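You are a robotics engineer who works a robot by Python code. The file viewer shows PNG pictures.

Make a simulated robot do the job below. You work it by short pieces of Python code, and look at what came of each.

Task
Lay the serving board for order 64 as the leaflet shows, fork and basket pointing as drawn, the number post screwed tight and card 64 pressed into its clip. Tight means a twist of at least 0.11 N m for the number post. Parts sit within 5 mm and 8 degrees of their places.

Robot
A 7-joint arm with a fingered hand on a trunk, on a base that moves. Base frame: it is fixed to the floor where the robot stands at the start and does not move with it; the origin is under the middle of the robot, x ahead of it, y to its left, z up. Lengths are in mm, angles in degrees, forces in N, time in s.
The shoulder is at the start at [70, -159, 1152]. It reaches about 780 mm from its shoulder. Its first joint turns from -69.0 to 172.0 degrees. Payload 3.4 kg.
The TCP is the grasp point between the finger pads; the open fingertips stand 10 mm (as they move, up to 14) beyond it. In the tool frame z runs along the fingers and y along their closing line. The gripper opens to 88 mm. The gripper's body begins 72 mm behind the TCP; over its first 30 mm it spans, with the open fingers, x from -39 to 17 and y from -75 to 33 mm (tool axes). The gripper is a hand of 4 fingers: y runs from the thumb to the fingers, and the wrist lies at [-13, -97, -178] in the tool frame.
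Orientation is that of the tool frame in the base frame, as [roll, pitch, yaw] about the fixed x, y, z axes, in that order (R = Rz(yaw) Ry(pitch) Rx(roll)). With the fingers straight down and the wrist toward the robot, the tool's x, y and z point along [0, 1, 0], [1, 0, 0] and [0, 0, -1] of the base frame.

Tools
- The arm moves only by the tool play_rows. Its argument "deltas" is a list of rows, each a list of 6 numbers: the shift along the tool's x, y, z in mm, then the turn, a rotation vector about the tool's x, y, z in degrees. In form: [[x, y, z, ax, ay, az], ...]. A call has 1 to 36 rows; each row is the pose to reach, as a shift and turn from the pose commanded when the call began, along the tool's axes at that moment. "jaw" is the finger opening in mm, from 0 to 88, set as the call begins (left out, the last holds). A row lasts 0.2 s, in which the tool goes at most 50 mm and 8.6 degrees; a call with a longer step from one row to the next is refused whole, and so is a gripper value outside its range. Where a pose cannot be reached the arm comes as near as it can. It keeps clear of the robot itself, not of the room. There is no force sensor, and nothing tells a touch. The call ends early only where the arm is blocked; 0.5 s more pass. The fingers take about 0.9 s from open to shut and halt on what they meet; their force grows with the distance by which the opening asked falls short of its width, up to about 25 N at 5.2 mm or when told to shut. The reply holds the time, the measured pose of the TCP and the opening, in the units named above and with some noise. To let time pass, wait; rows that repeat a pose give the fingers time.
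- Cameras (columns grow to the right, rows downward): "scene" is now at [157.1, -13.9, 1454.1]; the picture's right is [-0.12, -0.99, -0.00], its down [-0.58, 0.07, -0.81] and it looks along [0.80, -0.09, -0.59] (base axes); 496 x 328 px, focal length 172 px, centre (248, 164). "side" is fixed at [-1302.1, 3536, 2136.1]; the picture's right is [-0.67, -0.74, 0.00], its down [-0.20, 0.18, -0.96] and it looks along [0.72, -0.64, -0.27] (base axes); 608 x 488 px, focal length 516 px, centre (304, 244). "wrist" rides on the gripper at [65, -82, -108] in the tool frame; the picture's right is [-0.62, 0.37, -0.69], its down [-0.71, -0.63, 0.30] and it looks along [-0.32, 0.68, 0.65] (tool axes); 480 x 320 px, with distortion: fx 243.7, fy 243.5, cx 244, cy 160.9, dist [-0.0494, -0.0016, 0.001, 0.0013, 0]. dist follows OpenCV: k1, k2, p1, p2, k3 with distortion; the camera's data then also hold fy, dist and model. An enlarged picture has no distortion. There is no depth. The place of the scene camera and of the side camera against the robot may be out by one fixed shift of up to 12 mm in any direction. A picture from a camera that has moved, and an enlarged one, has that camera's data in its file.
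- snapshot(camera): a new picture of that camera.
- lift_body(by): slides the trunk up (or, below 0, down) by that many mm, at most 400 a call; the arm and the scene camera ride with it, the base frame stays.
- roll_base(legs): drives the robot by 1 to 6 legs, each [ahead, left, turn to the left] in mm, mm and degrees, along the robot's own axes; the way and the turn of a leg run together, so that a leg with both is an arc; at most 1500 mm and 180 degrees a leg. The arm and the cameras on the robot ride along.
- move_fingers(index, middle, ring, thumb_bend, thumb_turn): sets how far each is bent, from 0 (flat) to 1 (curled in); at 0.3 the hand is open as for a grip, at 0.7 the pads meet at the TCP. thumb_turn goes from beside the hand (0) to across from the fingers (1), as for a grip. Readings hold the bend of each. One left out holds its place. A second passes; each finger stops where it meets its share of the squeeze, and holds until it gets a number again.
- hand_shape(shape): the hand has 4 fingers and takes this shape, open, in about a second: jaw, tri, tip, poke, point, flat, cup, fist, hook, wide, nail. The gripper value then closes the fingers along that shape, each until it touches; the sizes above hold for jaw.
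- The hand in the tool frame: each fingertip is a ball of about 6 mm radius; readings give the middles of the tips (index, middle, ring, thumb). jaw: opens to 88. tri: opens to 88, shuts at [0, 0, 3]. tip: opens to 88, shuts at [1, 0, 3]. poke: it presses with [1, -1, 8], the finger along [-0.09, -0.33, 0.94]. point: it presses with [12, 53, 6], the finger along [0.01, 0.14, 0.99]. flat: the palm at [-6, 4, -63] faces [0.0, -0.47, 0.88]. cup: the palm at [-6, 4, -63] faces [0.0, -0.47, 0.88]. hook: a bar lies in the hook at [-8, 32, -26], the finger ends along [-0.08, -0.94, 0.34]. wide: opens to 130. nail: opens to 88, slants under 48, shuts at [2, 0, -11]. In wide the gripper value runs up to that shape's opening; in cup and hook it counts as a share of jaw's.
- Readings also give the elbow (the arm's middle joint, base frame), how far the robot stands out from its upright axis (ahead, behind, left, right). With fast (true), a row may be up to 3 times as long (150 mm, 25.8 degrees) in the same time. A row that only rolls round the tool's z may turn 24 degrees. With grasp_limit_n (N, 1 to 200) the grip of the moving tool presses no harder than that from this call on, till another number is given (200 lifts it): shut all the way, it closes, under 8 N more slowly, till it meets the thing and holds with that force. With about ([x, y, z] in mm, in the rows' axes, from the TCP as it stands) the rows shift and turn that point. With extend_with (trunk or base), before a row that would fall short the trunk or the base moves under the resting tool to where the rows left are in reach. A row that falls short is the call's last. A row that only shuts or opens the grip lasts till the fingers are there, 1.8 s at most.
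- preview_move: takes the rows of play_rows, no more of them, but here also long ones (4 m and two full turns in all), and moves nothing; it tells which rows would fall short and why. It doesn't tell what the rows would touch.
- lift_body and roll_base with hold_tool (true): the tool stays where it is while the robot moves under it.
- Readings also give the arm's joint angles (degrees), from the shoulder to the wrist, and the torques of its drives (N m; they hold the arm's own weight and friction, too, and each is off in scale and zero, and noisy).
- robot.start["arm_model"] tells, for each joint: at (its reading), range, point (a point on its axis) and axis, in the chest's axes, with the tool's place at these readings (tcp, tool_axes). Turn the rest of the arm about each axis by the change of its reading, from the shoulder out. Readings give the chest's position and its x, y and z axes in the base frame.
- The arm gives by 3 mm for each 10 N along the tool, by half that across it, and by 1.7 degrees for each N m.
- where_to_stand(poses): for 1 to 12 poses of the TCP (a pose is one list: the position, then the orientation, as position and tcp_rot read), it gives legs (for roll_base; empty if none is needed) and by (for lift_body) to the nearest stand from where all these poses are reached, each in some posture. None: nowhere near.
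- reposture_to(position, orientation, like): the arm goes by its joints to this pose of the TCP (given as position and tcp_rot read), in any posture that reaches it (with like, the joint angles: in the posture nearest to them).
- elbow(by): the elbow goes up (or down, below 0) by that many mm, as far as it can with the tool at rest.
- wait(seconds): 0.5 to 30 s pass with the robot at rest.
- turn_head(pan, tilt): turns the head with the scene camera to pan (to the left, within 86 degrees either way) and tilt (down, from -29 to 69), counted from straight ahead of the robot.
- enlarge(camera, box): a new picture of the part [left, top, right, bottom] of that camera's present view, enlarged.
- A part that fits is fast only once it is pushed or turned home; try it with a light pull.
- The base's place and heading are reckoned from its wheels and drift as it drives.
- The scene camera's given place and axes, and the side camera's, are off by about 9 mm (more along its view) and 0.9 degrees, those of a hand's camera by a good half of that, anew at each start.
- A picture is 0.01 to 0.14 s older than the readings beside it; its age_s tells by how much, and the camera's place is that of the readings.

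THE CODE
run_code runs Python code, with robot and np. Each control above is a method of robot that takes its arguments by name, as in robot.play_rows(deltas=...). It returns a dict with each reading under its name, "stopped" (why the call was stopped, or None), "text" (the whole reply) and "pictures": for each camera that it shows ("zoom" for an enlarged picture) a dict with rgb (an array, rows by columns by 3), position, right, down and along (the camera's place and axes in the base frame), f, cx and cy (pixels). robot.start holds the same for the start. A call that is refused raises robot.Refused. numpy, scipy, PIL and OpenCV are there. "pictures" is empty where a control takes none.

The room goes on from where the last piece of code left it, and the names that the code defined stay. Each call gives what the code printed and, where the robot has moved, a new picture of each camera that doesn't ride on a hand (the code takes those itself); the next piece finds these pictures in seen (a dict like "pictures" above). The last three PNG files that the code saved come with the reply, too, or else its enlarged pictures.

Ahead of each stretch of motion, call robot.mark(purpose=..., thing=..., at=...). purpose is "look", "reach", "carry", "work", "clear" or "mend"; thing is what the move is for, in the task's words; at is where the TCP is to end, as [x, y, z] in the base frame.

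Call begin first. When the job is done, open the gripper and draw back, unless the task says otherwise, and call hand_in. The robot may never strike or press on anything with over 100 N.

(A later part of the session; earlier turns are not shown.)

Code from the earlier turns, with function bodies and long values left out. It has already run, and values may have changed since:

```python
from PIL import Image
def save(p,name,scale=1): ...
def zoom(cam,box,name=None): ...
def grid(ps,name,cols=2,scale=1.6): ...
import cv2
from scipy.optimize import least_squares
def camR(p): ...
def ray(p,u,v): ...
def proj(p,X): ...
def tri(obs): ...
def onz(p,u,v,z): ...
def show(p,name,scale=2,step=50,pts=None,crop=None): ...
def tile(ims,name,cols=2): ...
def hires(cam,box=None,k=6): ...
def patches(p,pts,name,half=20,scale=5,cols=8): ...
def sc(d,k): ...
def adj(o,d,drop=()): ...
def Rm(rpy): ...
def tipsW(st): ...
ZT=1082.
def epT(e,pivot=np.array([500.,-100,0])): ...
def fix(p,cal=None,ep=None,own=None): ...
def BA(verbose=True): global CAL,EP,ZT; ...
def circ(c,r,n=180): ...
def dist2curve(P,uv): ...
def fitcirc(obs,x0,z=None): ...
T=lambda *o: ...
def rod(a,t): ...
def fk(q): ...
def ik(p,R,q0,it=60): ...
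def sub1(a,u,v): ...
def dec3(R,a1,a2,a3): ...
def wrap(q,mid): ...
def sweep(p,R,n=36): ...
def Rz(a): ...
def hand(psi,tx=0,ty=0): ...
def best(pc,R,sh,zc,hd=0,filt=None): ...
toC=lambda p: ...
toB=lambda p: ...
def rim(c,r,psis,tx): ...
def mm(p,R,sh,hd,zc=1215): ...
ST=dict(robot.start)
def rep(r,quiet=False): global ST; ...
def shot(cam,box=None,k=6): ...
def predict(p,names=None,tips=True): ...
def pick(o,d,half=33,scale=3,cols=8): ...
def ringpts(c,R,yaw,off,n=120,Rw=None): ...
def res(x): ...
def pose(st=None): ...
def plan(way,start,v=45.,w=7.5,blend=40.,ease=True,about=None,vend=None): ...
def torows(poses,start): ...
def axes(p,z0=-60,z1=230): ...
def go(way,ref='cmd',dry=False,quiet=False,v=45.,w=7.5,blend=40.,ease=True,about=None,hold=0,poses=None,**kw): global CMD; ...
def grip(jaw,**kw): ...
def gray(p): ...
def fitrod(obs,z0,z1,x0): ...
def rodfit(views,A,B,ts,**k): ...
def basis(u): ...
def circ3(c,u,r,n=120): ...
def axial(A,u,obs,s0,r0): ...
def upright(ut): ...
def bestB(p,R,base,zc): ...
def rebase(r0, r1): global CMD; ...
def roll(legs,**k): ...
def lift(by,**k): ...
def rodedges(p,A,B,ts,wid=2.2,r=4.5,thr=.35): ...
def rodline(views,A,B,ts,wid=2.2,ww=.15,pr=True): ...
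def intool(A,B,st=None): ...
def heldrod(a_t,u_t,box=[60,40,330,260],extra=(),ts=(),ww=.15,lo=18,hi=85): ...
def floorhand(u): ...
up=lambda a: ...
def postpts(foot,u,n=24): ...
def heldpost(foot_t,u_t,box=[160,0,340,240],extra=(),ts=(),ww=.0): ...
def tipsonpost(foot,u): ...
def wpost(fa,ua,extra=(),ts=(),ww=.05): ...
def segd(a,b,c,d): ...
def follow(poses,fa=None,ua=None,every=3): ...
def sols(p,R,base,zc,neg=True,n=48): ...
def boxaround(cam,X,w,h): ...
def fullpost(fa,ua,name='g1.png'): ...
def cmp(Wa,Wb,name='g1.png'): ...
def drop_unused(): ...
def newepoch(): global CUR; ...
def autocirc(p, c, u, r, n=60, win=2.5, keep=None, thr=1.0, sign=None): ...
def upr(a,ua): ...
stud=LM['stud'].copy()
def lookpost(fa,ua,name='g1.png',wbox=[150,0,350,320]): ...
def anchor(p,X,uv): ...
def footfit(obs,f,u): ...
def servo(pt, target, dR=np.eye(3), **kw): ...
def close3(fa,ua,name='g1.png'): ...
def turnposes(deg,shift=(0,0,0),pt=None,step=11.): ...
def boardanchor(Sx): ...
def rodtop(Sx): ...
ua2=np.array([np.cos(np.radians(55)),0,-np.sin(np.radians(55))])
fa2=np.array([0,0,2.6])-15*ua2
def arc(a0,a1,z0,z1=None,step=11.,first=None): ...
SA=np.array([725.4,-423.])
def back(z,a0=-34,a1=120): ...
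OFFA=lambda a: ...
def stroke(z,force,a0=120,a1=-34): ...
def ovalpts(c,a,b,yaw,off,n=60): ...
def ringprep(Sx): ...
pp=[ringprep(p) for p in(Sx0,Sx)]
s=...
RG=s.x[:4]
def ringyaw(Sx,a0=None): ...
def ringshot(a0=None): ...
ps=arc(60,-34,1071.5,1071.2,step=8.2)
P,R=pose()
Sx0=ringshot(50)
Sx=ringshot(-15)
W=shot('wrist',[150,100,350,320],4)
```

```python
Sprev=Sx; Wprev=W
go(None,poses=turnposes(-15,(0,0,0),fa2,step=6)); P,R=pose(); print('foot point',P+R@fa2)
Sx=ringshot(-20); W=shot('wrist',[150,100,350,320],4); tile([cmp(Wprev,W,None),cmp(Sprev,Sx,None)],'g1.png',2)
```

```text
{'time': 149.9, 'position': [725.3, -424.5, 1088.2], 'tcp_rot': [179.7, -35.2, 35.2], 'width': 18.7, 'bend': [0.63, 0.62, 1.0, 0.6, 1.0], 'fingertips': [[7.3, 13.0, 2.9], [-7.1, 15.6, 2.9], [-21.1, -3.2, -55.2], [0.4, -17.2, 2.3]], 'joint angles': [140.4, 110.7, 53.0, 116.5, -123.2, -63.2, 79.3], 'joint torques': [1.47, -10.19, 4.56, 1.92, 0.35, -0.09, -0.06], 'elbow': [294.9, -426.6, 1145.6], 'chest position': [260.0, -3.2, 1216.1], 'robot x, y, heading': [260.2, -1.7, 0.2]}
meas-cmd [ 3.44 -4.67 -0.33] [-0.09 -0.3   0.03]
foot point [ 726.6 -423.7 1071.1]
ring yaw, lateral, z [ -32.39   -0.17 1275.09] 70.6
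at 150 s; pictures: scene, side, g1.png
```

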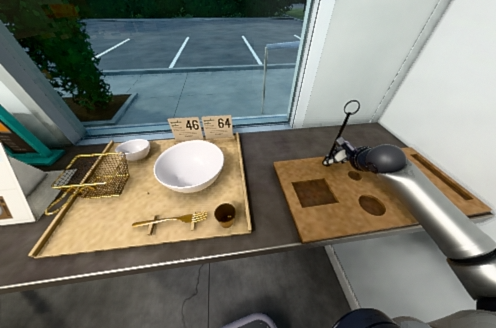

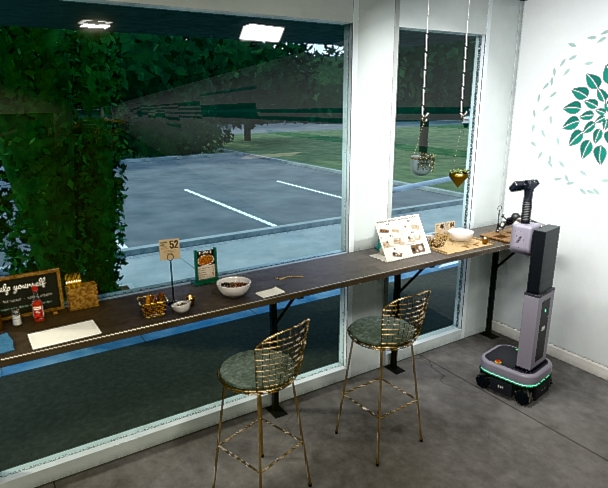

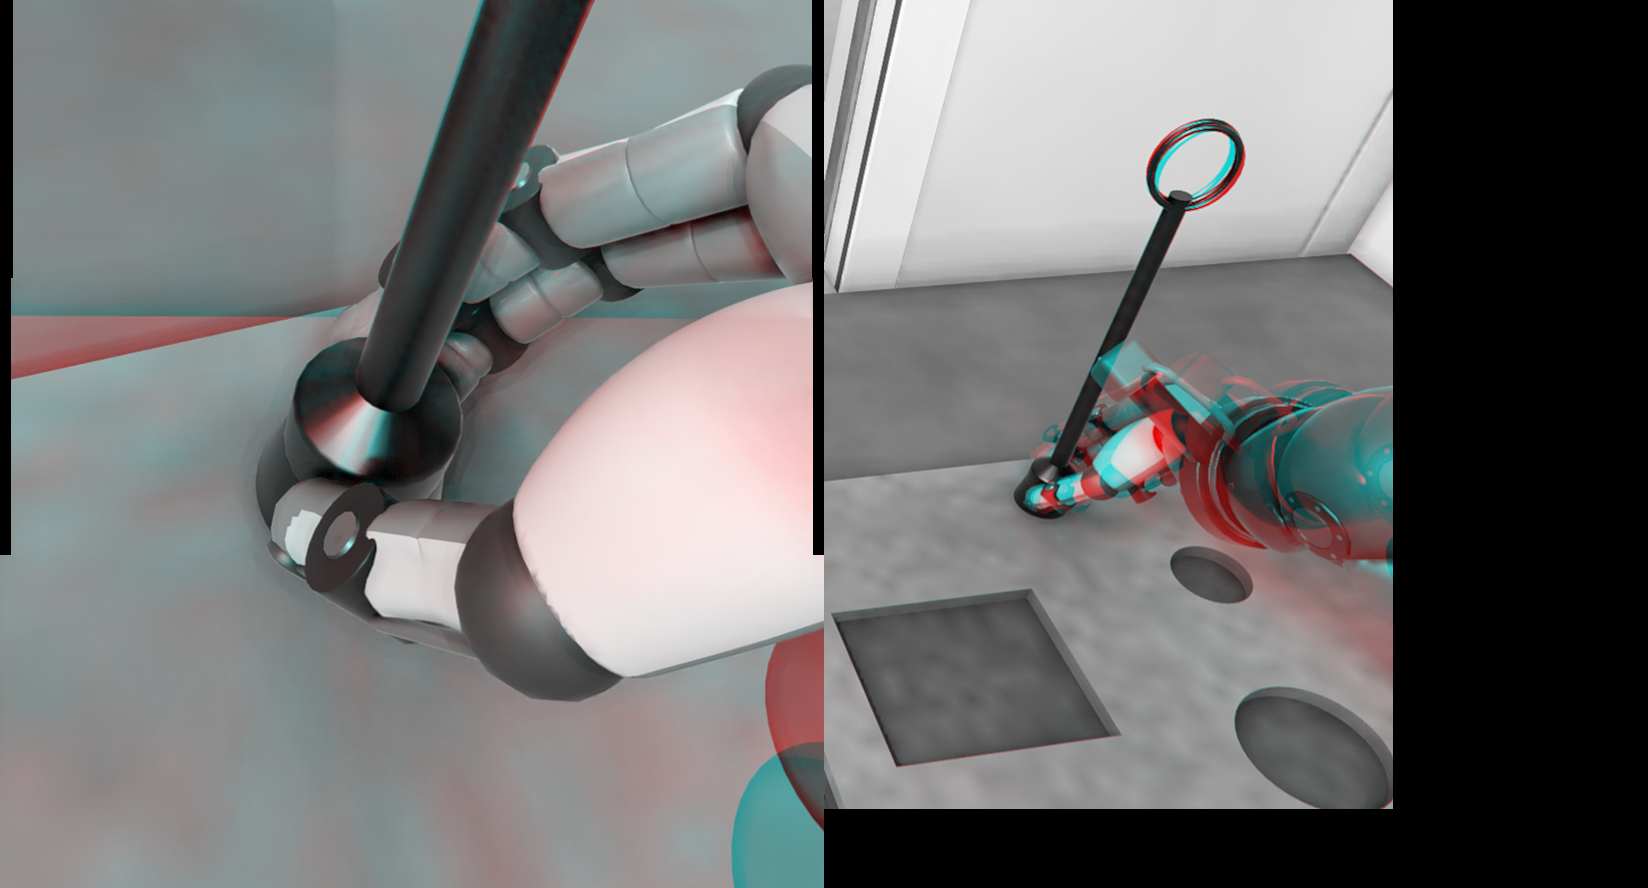

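```python
Sprev=Sx; Wprev=W
ps=arc(35,-34,1071.1,1070.9,step=8.2); go(None,poses=ps); P,R=pose(); print('foot point',P+R@fa2)
Sx=ringshot(); W=shot('wrist',[150,100,350,320],4); tile([cmp(Wprev,W,None),show(Sx,None,1,0)],'g1.png',2)
```

```text
{'time': 152.4, 'position': [723.0, -422.3, 1088.5], 'tcp_rot': [179.8, -35.4, -33.9], 'width': 18.0, 'bend': [0.62, 0.62, 1.0, 0.6, 1.0], 'fingertips': [[8.1, 13.7, 3.1], [-7.1, 15.6, 2.9], [-21.1, -3.2, -55.2], [1.2, -16.1, 2.5]], 'joint angles': [132.0, 69.7, 42.6, 110.3, -122.3, -104.8, 168.9], 'joint torques': [4.95, -8.56, 5.78, 0.33, 0.42, 0.38, -0.11], 'elbow': [428.7, -416.4, 1279.2], 'chest position': [260.0, -2.9, 1216.1], 'robot x, y, heading': [260.2, -1.7, 0.2]}
meas-cmd [-0.14 -5.4   1.44] [-0.36 -0.24 -0.02]
foot point [ 724.3 -423.2 1071.4]
ring yaw, lateral, z [  79.07   -0.11 1274.83] 75.1
at 152 s; pictures: scene, side, g1.png
```

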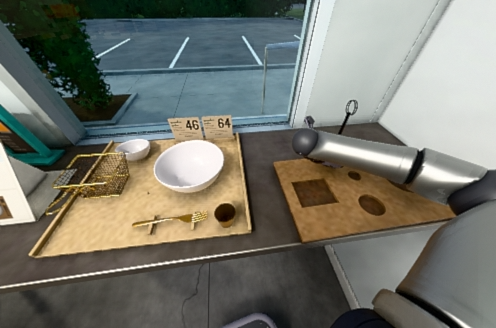

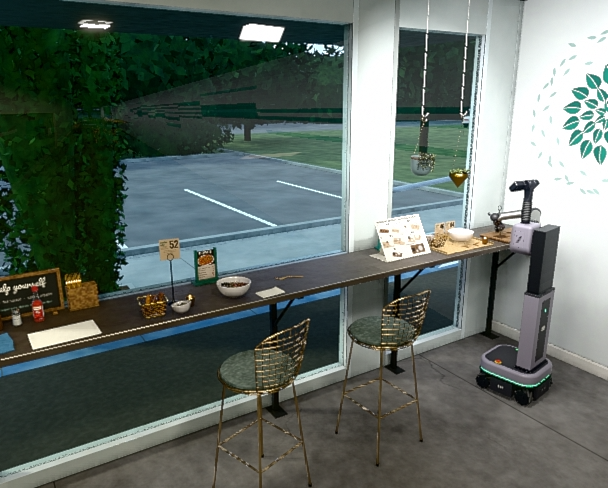

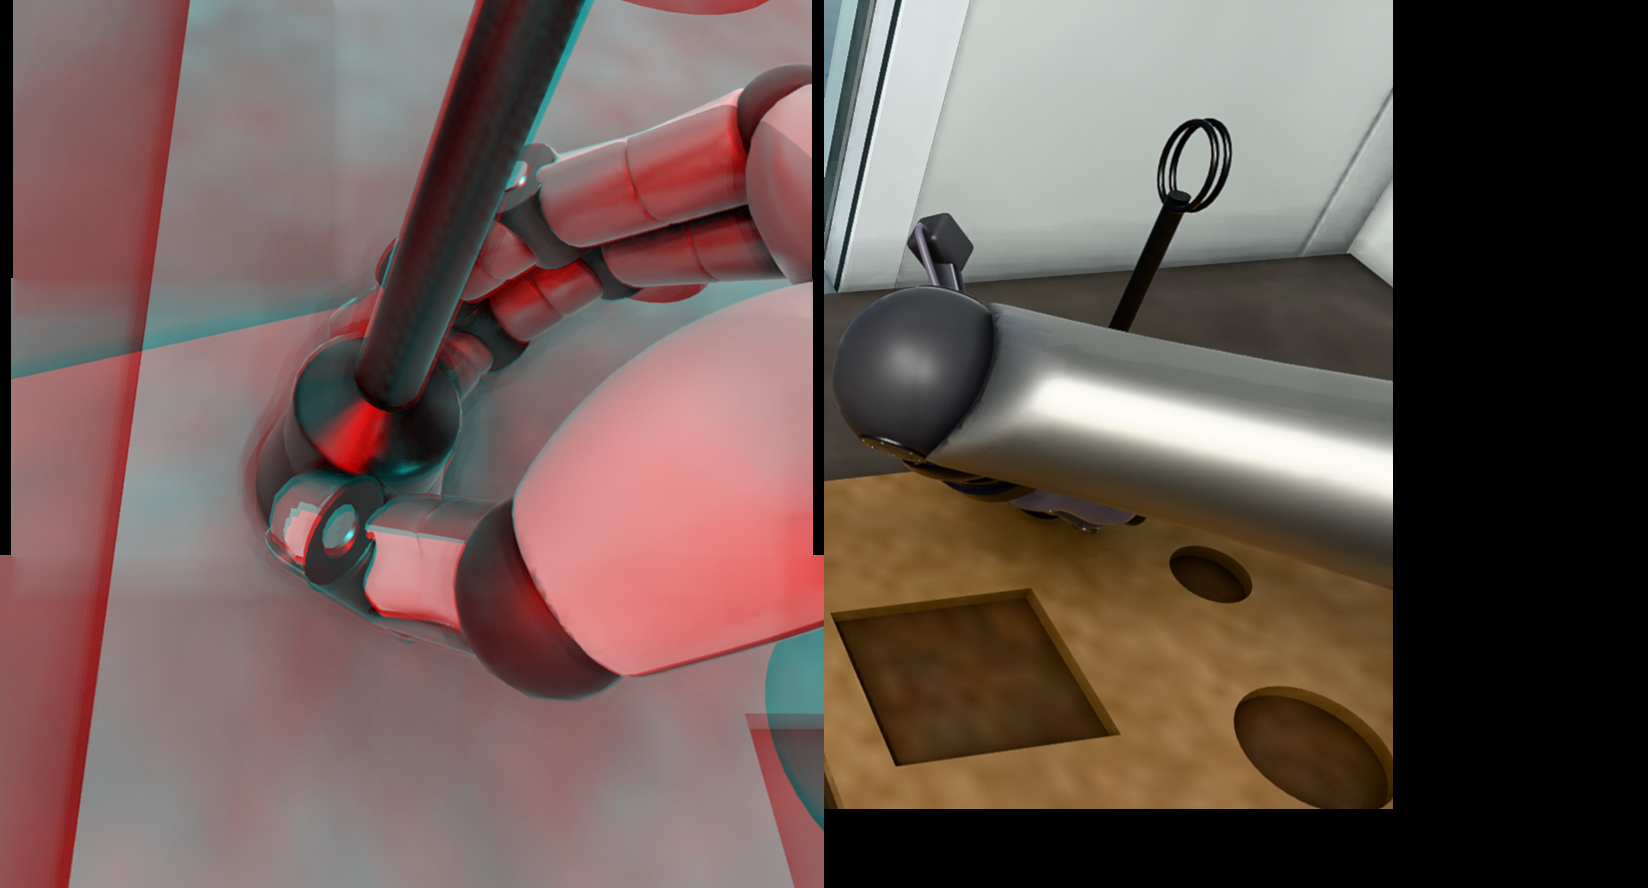

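```python
back(1071.0); Sx0=ringshot(80); Dg=shot('side',boxaround('side',np.r_[stud[:2],1100],101,81))
M=circ(np.r_[stud[:2],ZT],14.4,24); ims=[]
for p,h,k in((Sx0,45,6),(Dg,28,9)):
    a,b=proj(fix(p),np.r_[stud[:2],1080])[0].astype(int); ims.append(show(p,None,k,0,proj(fix(p),M),(a-h,b-h,a+h,b+h)))
stroke(1071.0,15,120,20)
Sx=ringshot(-15); W=shot('wrist',[150,100,350,320],4); tile(ims+[show(W,None,.7,0,axes(W)),show(Sx,None,.8,0)],'g1.png',2)
```

```text
meas-cmd [ 3.35 -3.01 -0.83] [ 0.56  0.04 -0.07]
foot point [ 725.8 -422.9 1071.4]
ring yaw, lateral, z [  79.06   -0.27 1275.06] 75.0
meas-cmd [ 3.55 -3.11 -0.83] [ 0.43  0.06 -0.12]
closed 19.1 [[7.2, 13.5, 3.3], [-7.0, 15.3, 3.6], [-21.0, -6.5, -49.0], [0.6, -16.5, 1.9]]
14 rows; every row is in reach
fingertips at the last pose, as now bent (base frame): [[737.0, -433.0, 1088.0], [727.0, -438.0, 1079.0], [680.0, -432.0, 1114.0], [720.0, -406.0, 1085.0]]
{'time': 163.3, 'position': [722.2, -423.8, 1088.0], 'tcp_rot': [179.7, -35.3, 20.2], 'width': 19.2, 'bend': [0.62, 0.61, 1.0, 0.6, 1.0], 'fingertips': [[6.4, 14.8, 3.1], [-7.0, 14.6, 3.2], [-21.0, -3.7, -55.4], [0.3, -16.1, 2.0]], 'joint angles': [141.6, 107.3, 48.9, 121.4, -135.5, -72.9, 101.5], 'joint torques': [2.58, -10.84, 4.35, 1.76, 0.6, 0.38, 0.06], 'elbow': [307.5, -435.1, 1155.3], 'chest position': [258.4, -2.6, 1216.4], 'robot x, y, heading': [260.2, -1.7, 0.2]}
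meas-cmd [-0.02 -4.73  0.44] [-0.13 -0.37  0.03]
foot point [ 723.7 -423.3 1070.9]
ring yaw, lateral, z [ -19.21   -0.17 1274.59] 73.4
at 163 s; pictures: scene, side, g1.png
```

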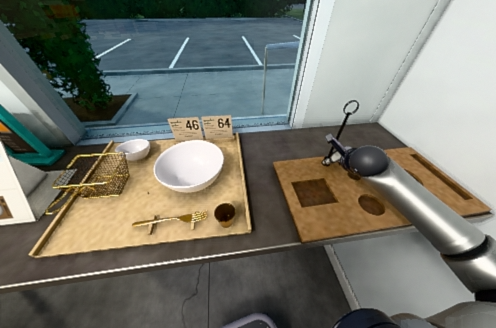

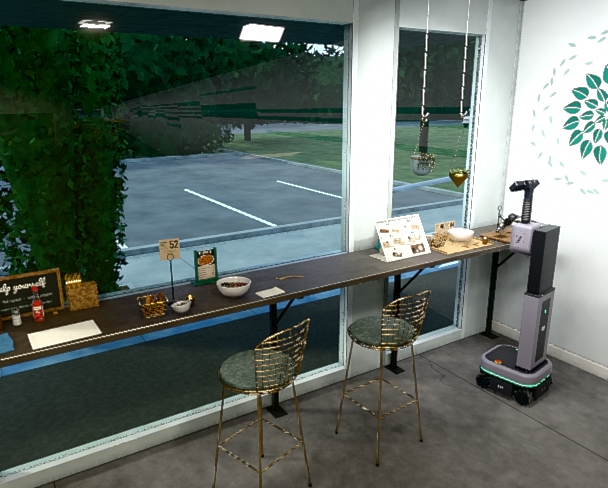

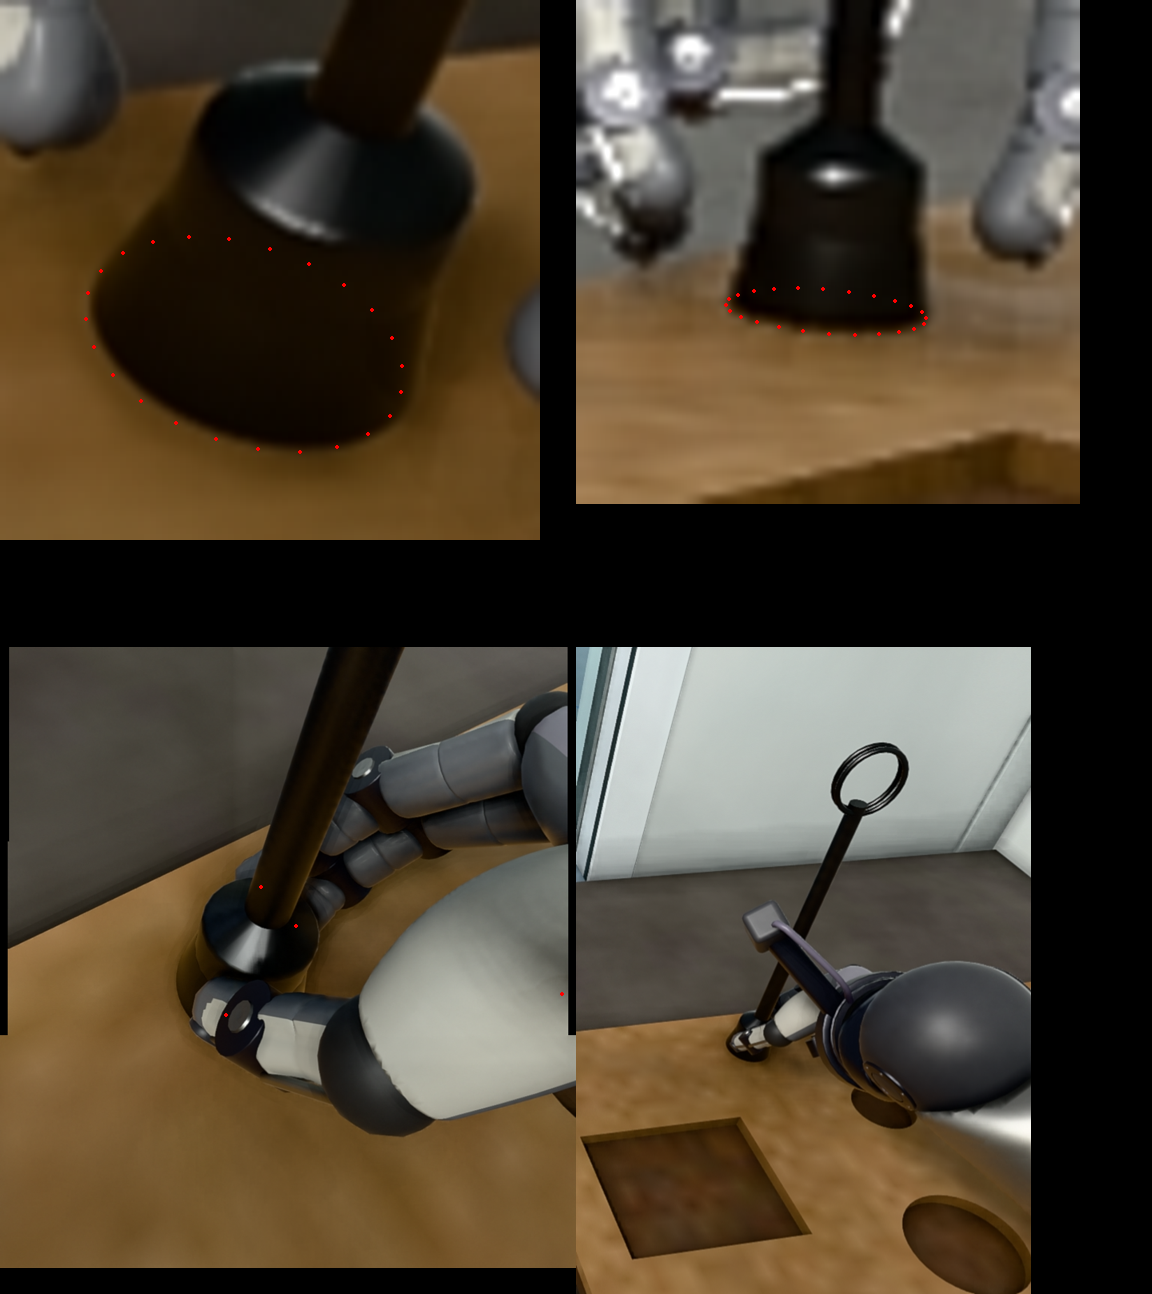

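```python
Wprev=W
ps=arc(20,-34,1070.9,1070.7,step=8.2); go(None,poses=ps); P,R=pose(); print('foot point',P+R@fa2)
Sx=ringshot(-70); W=shot('wrist',[150,100,350,320],4); tile([cmp(Wprev,W,None),show(Sx,None,1,0)],'g1.png',2)
```

```text
{'time': 165.6, 'position': [723.9, -422.8, 1088.4], 'tcp_rot': [-180.0, -35.4, -34.3], 'width': 19.3, 'bend': [0.62, 0.61, 1.0, 0.6, 1.0], 'fingertips': [[6.4, 14.8, 3.1], [-7.0, 17.1, 3.0], [-21.0, -3.7, -55.4], [0.3, -16.1, 2.0]], 'joint angles': [132.9, 69.0, 41.3, 110.0, -121.4, -104.2, 169.4], 'joint torques': [4.6, -8.45, 5.31, 0.3, 0.43, 0.78, -0.13], 'elbow': [434.2, -414.3, 1281.2], 'chest position': [258.1, -2.1, 1216.4], 'robot x, y, heading': [260.2, -1.7, 0.2]}
meas-cmd [ 0.76 -5.9   1.54] [-0.22 -0.33 -0.3 ]
foot point [ 725.2 -423.7 1071.3]
ring yaw, lateral, z [ -73.32   -0.09 1274.39] 74.8
at 166 s; pictures: scene, side, g1.png
```

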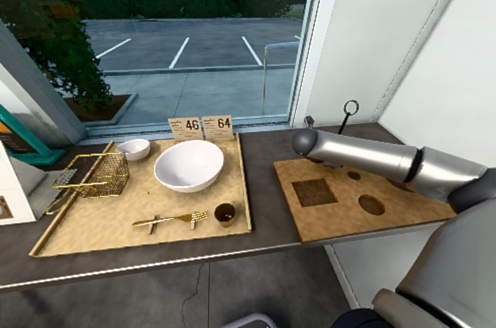

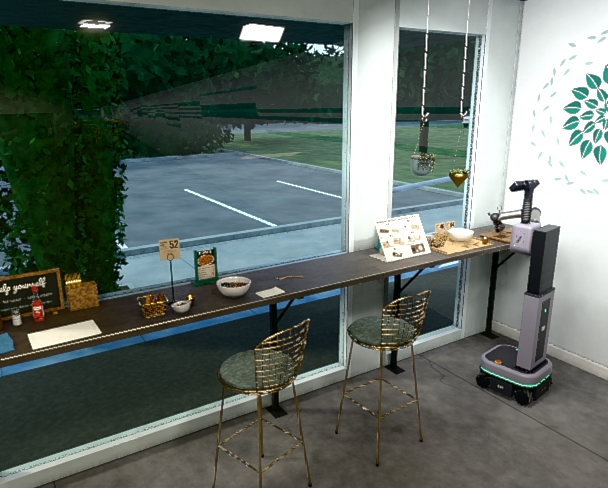

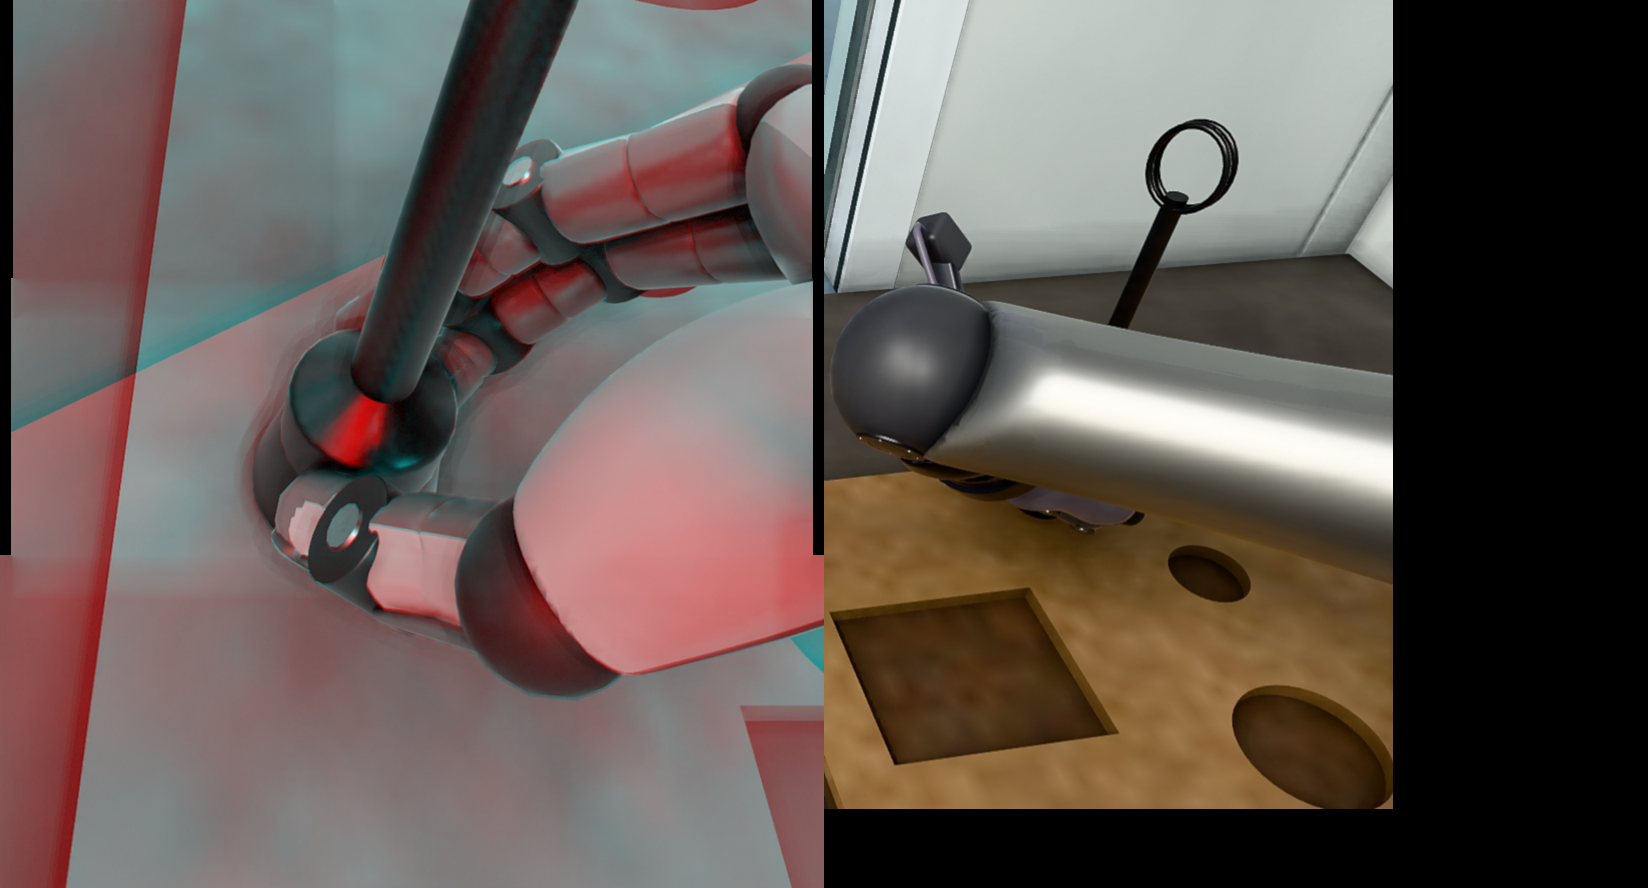

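```python
back(1070.8); Sx0=ringshot(-73)
grip(0,grasp_limit_n=15,quiet=True); print('closed',ST['width'],ST['fingertips']); Wprev=shot('wrist',[150,100,350,320],4)
ps=arc(120,-5,1070.8,1070.6,step=8.2); go(None,poses=ps); P,R=pose(); print('foot point',P+R@fa2)
Sx=ringshot(); W=shot('wrist',[150,100,350,320],4); tile([cmp(Wprev,W,None),show(Sx,None,1,0)],'g1.png',2)
```

```text
meas-cmd [ 1.95 -2.81 -1.33] [ 0.29 -0.5  -0.  ]
foot point [ 724.6 -422.8 1070.7]
ring yaw, lateral, z [ -73.54   -0.2  1274.54] 74.5
meas-cmd [ 1.75 -2.51 -1.23] [ 0.29 -0.5  -0.  ]
closed 20.5 [[6.5, 14.1, 2.1], [-7.8, 15.9, 3.1], [-20.9, -6.0, -50.2], [0.3, -17.3, 1.6]]
{'time': 177.1, 'position': [724.2, -423.0, 1088.0], 'tcp_rot': [179.8, -35.6, -5.0], 'width': 20.2, 'bend': [0.63, 0.61, 1.0, 0.6, 1.0], 'fingertips': [[7.9, 13.7, 3.3], [-7.8, 15.9, 3.1], [-21.1, -4.6, -54.8], [0.9, -15.7, 1.8]], 'joint angles': [140.0, 91.6, 41.9, 121.7, -139.8, -90.2, 137.0], 'joint torques': [2.76, -9.62, 4.52, 1.09, 0.54, 0.2, -0.05], 'elbow': [354.9, -438.3, 1214.1], 'chest position': [258.2, -3.6, 1218.8], 'robot x, y, heading': [260.2, -1.7, 0.2]}
meas-cmd [ 1.72 -4.96  0.75] [-0.21 -0.58 -0.12]
foot point [ 725.9 -423.2 1070.9]
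ring yaw, lateral, z [ -15.87   -0.17 1274.15] 70.3
at 177 s; pictures: scene, side, g1.png
```

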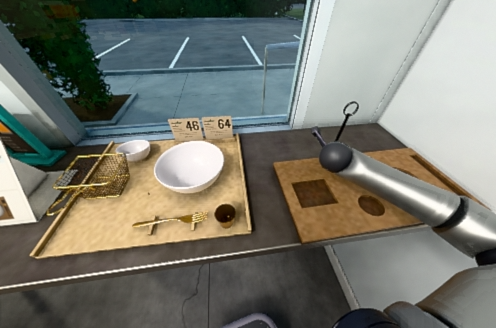

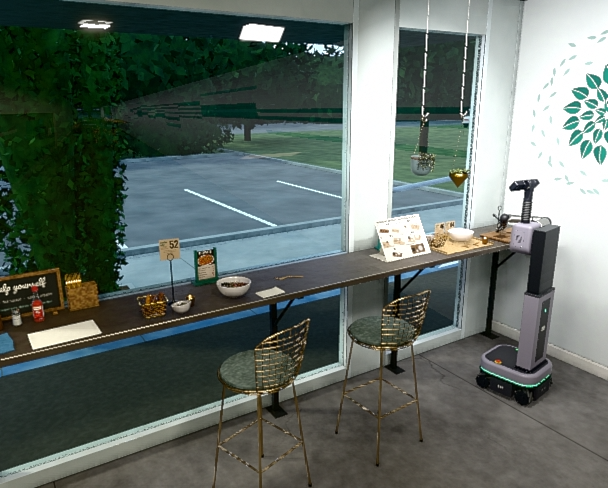

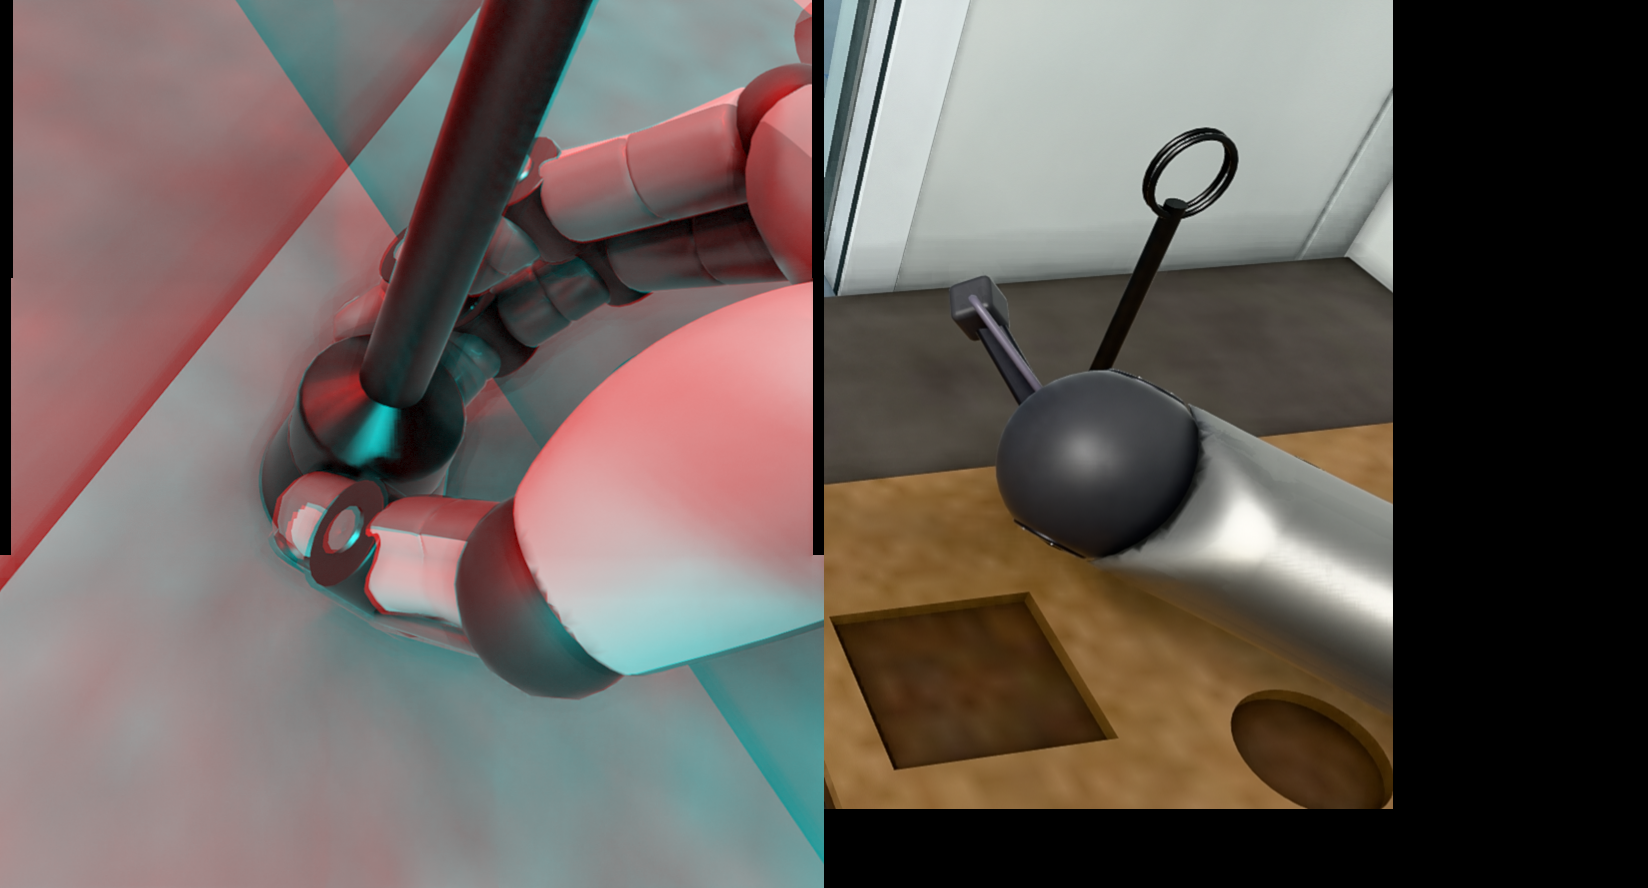

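```python
Wprev=W
ps=arc(-5,-34,1070.6,1070.5,step=7); go(None,poses=ps); P,R=pose(); print('foot point',P+R@fa2)
Sx=ringshot(-40); W=shot('wrist',[150,100,350,320],4); tile([cmp(Wprev,W,None),show(Sx,None,1,0)],'g1.png',2)
```

```text
{'time': 178.7, 'position': [724.3, -422.6, 1087.5], 'tcp_rot': [179.9, -35.6, -33.8], 'width': 20.3, 'bend': [0.62, 0.61, 1.0, 0.6, 1.0], 'fingertips': [[7.9, 13.7, 3.3], [-7.8, 15.9, 3.1], [-21.1, -4.6, -54.8], [0.9, -15.7, 1.8]], 'joint angles': [132.1, 69.4, 41.8, 110.4, -122.5, -104.0, 169.5], 'joint torques': [4.6, -8.35, 5.56, 0.56, 0.61, 0.5, -0.12], 'elbow': [431.0, -411.8, 1284.4], 'chest position': [257.9, -3.7, 1218.8], 'robot x, y, heading': [260.2, -1.7, 0.2]}
meas-cmd [ 1.16 -5.7   0.84] [-0.4  -0.45  0.14]
foot point [ 725.7 -423.6 1070.4]
ring yaw, lateral, z [ -45.63   -0.33 1274.02] 57.3
at 179 s; pictures: scene, side, g1.png
```

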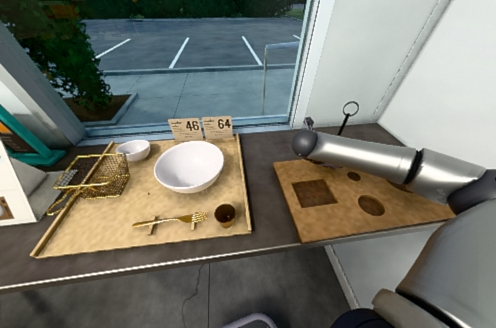

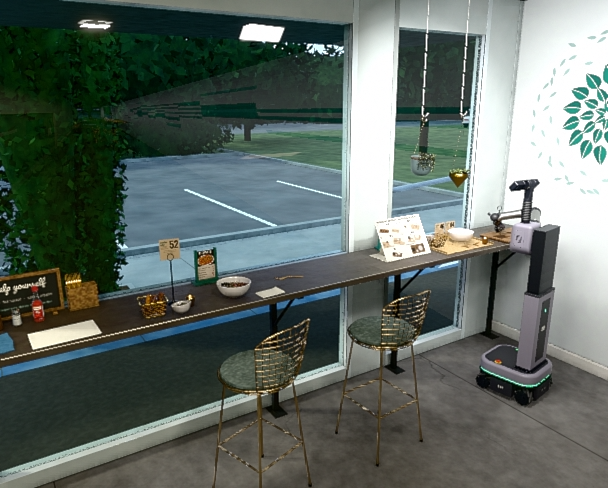

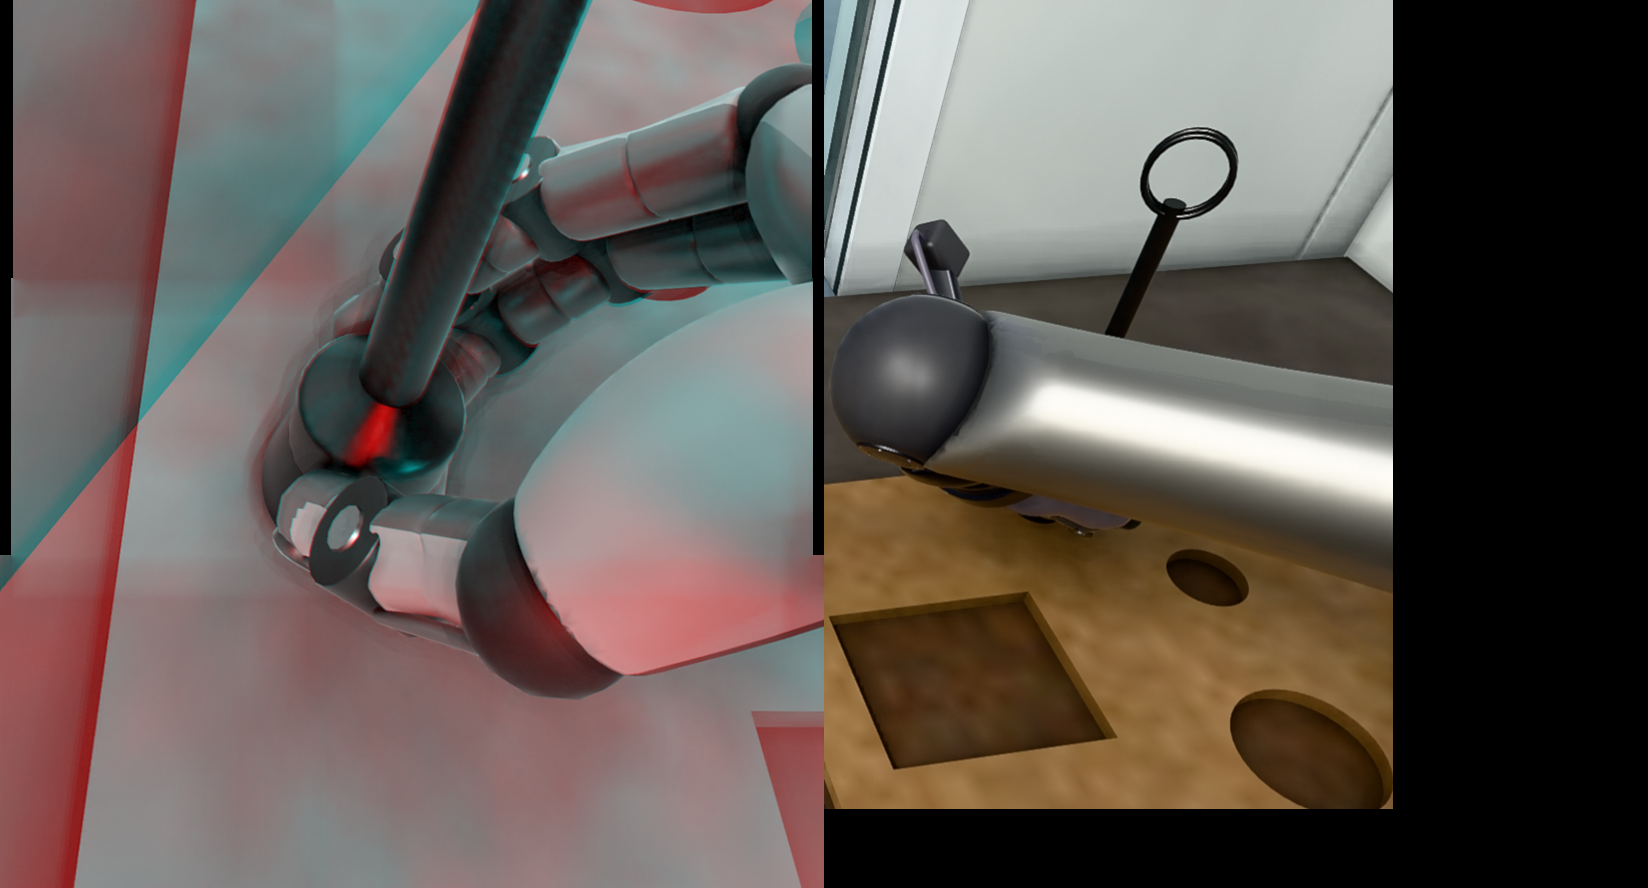

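```python
back(1070.6); Sx0=ringshot(-45); Dg=shot('side',boxaround('side',np.r_[stud[:2],1100],101,81)); Wo=shot('wrist',[150,170,270,250],6)
M=circ(np.r_[stud[:2],ZT],14.4,24); ims=[]
for p,h,k in((Sx0,45,6),(Dg,28,9)):
    a,b=proj(fix(p),np.r_[stud[:2],1080])[0].astype(int); ims.append(show(p,None,k,0,proj(fix(p),M),(a-h,b-h,a+h,b+h)))
grip(0,grasp_limit_n=15,quiet=True); print('closed',ST['width'],ST['fingertips']); Wprev=shot('wrist',[150,100,350,320],4)
ps=arc(120,50,1070.6,1070.5,step=8.2); go(None,poses=ps); P,R=pose(); print('foot point',P+R@fa2)
Sx=ringshot(); W=shot('wrist',[150,100,350,320],4); tile([cmp(Wprev,W,None),show(Sx,None,1,0)],'g1.png',2); tile(ims,'g2.png')
```

```text
meas-cmd [ 2.75 -3.11 -1.63] [ 0.04 -0.26 -0.17]
foot point [ 725.3 -423.2 1070.2]
ring yaw, lateral, z [ -45.78   -0.12 1274.06] 59.5
meas-cmd [ 1.95 -3.41 -2.13] [-0.05 -0.12 -0.26]
closed 19.2 [[6.9, 14.4, 2.7], [-7.4, 15.3, 3.6], [-21.0, -6.5, -51.1], [0.1, -16.1, 1.9]]
{'time': 189.1, 'position': [725.5, -421.7, 1088.7], 'tcp_rot': [179.4, -35.1, 50.6], 'width': 17.9, 'bend': [0.63, 0.59, 1.0, 0.61, 1.0], 'fingertips': [[6.7, 13.7, 3.7], [-7.1, 17.2, 2.9], [-20.8, -3.1, -56.2], [-1.9, -14.9, 1.4]], 'joint angles': [141.5, 111.0, 53.7, 109.2, -106.1, -58.0, 54.7], 'joint torques': [1.85, -8.59, 6.29, -0.2, -0.89, 0.01, 0.15], 'elbow': [294.7, -425.5, 1143.7], 'chest position': [259.7, -1.4, 1216.2], 'robot x, y, heading': [260.3, -1.6, 0.2]}
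meas-cmd [ 3.38 -1.59  0.57] [-0.24 -0.44  0.26]
foot point [ 726.6 -420.6 1071.6]
ring yaw, lateral, z [ -82.16   -0.22 1273.98] 77.5
at 189 s; pictures: scene, side, g1.png, g2.png
```

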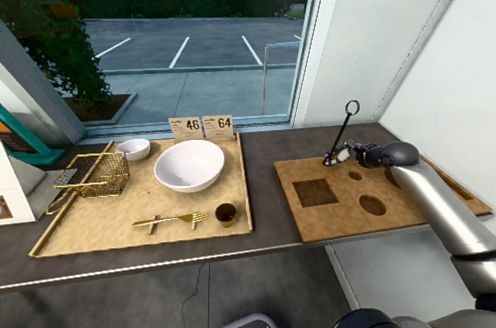

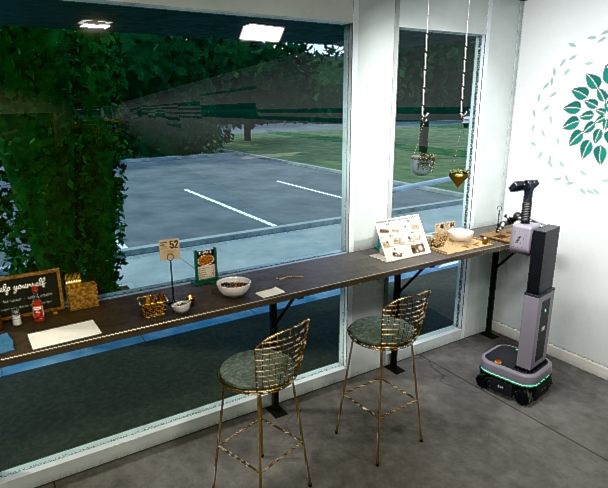

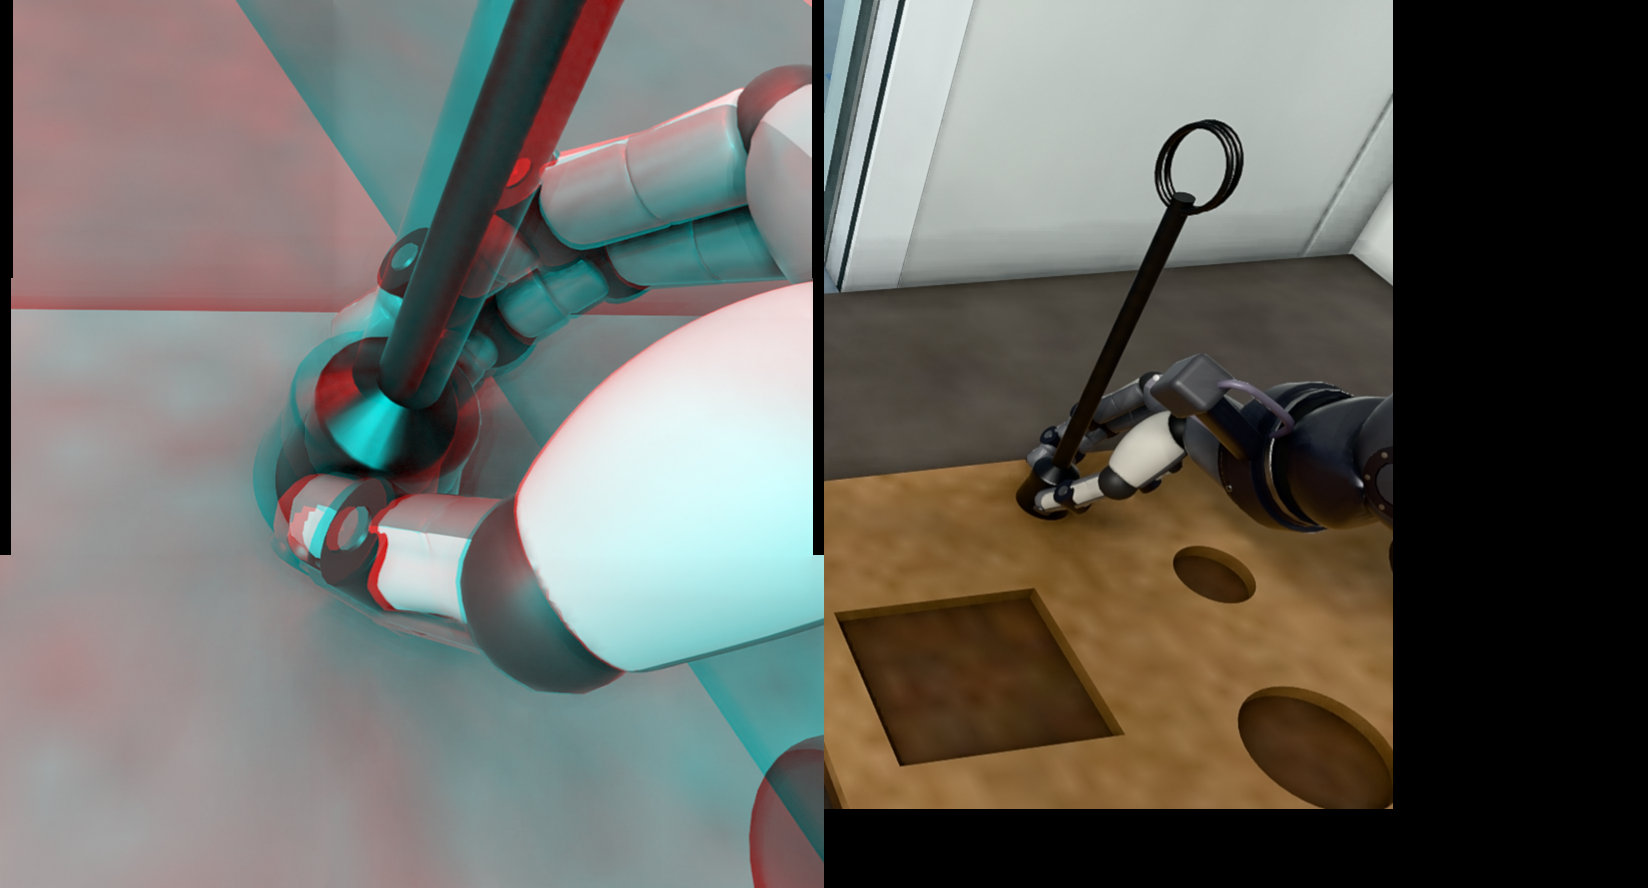

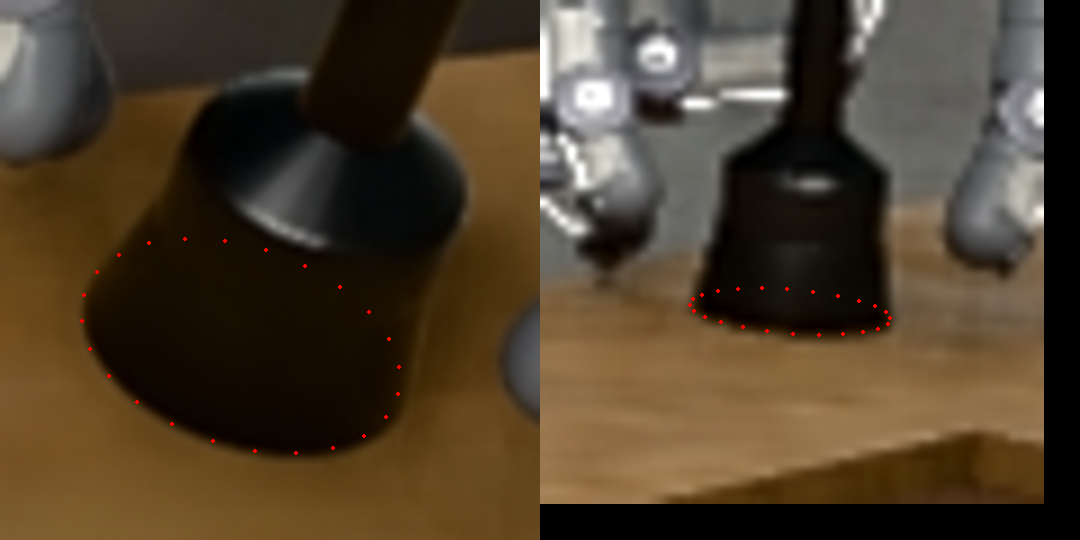

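```python
Sx=ringshot(-82)
Sa=shot('scene',k=3); show(Sa,'a.png',1,100)
Wa=shot('wrist',k=2); show(Wa,'b.png',1,100)
show(Sx,'c.png',1,100)
print(ua2,fa2,SA,OFFA)
```

```text
ring yaw, lateral, z [ -82.16   -0.22 1273.98] 77.5
[ 0.6  0.  -0.8] [-8.6  0.  14.9] [ 725.4 -423. ] <function <lambda> at 0x7f97b349db20>
at 189 s; pictures: a.png, b.png, c.png
```

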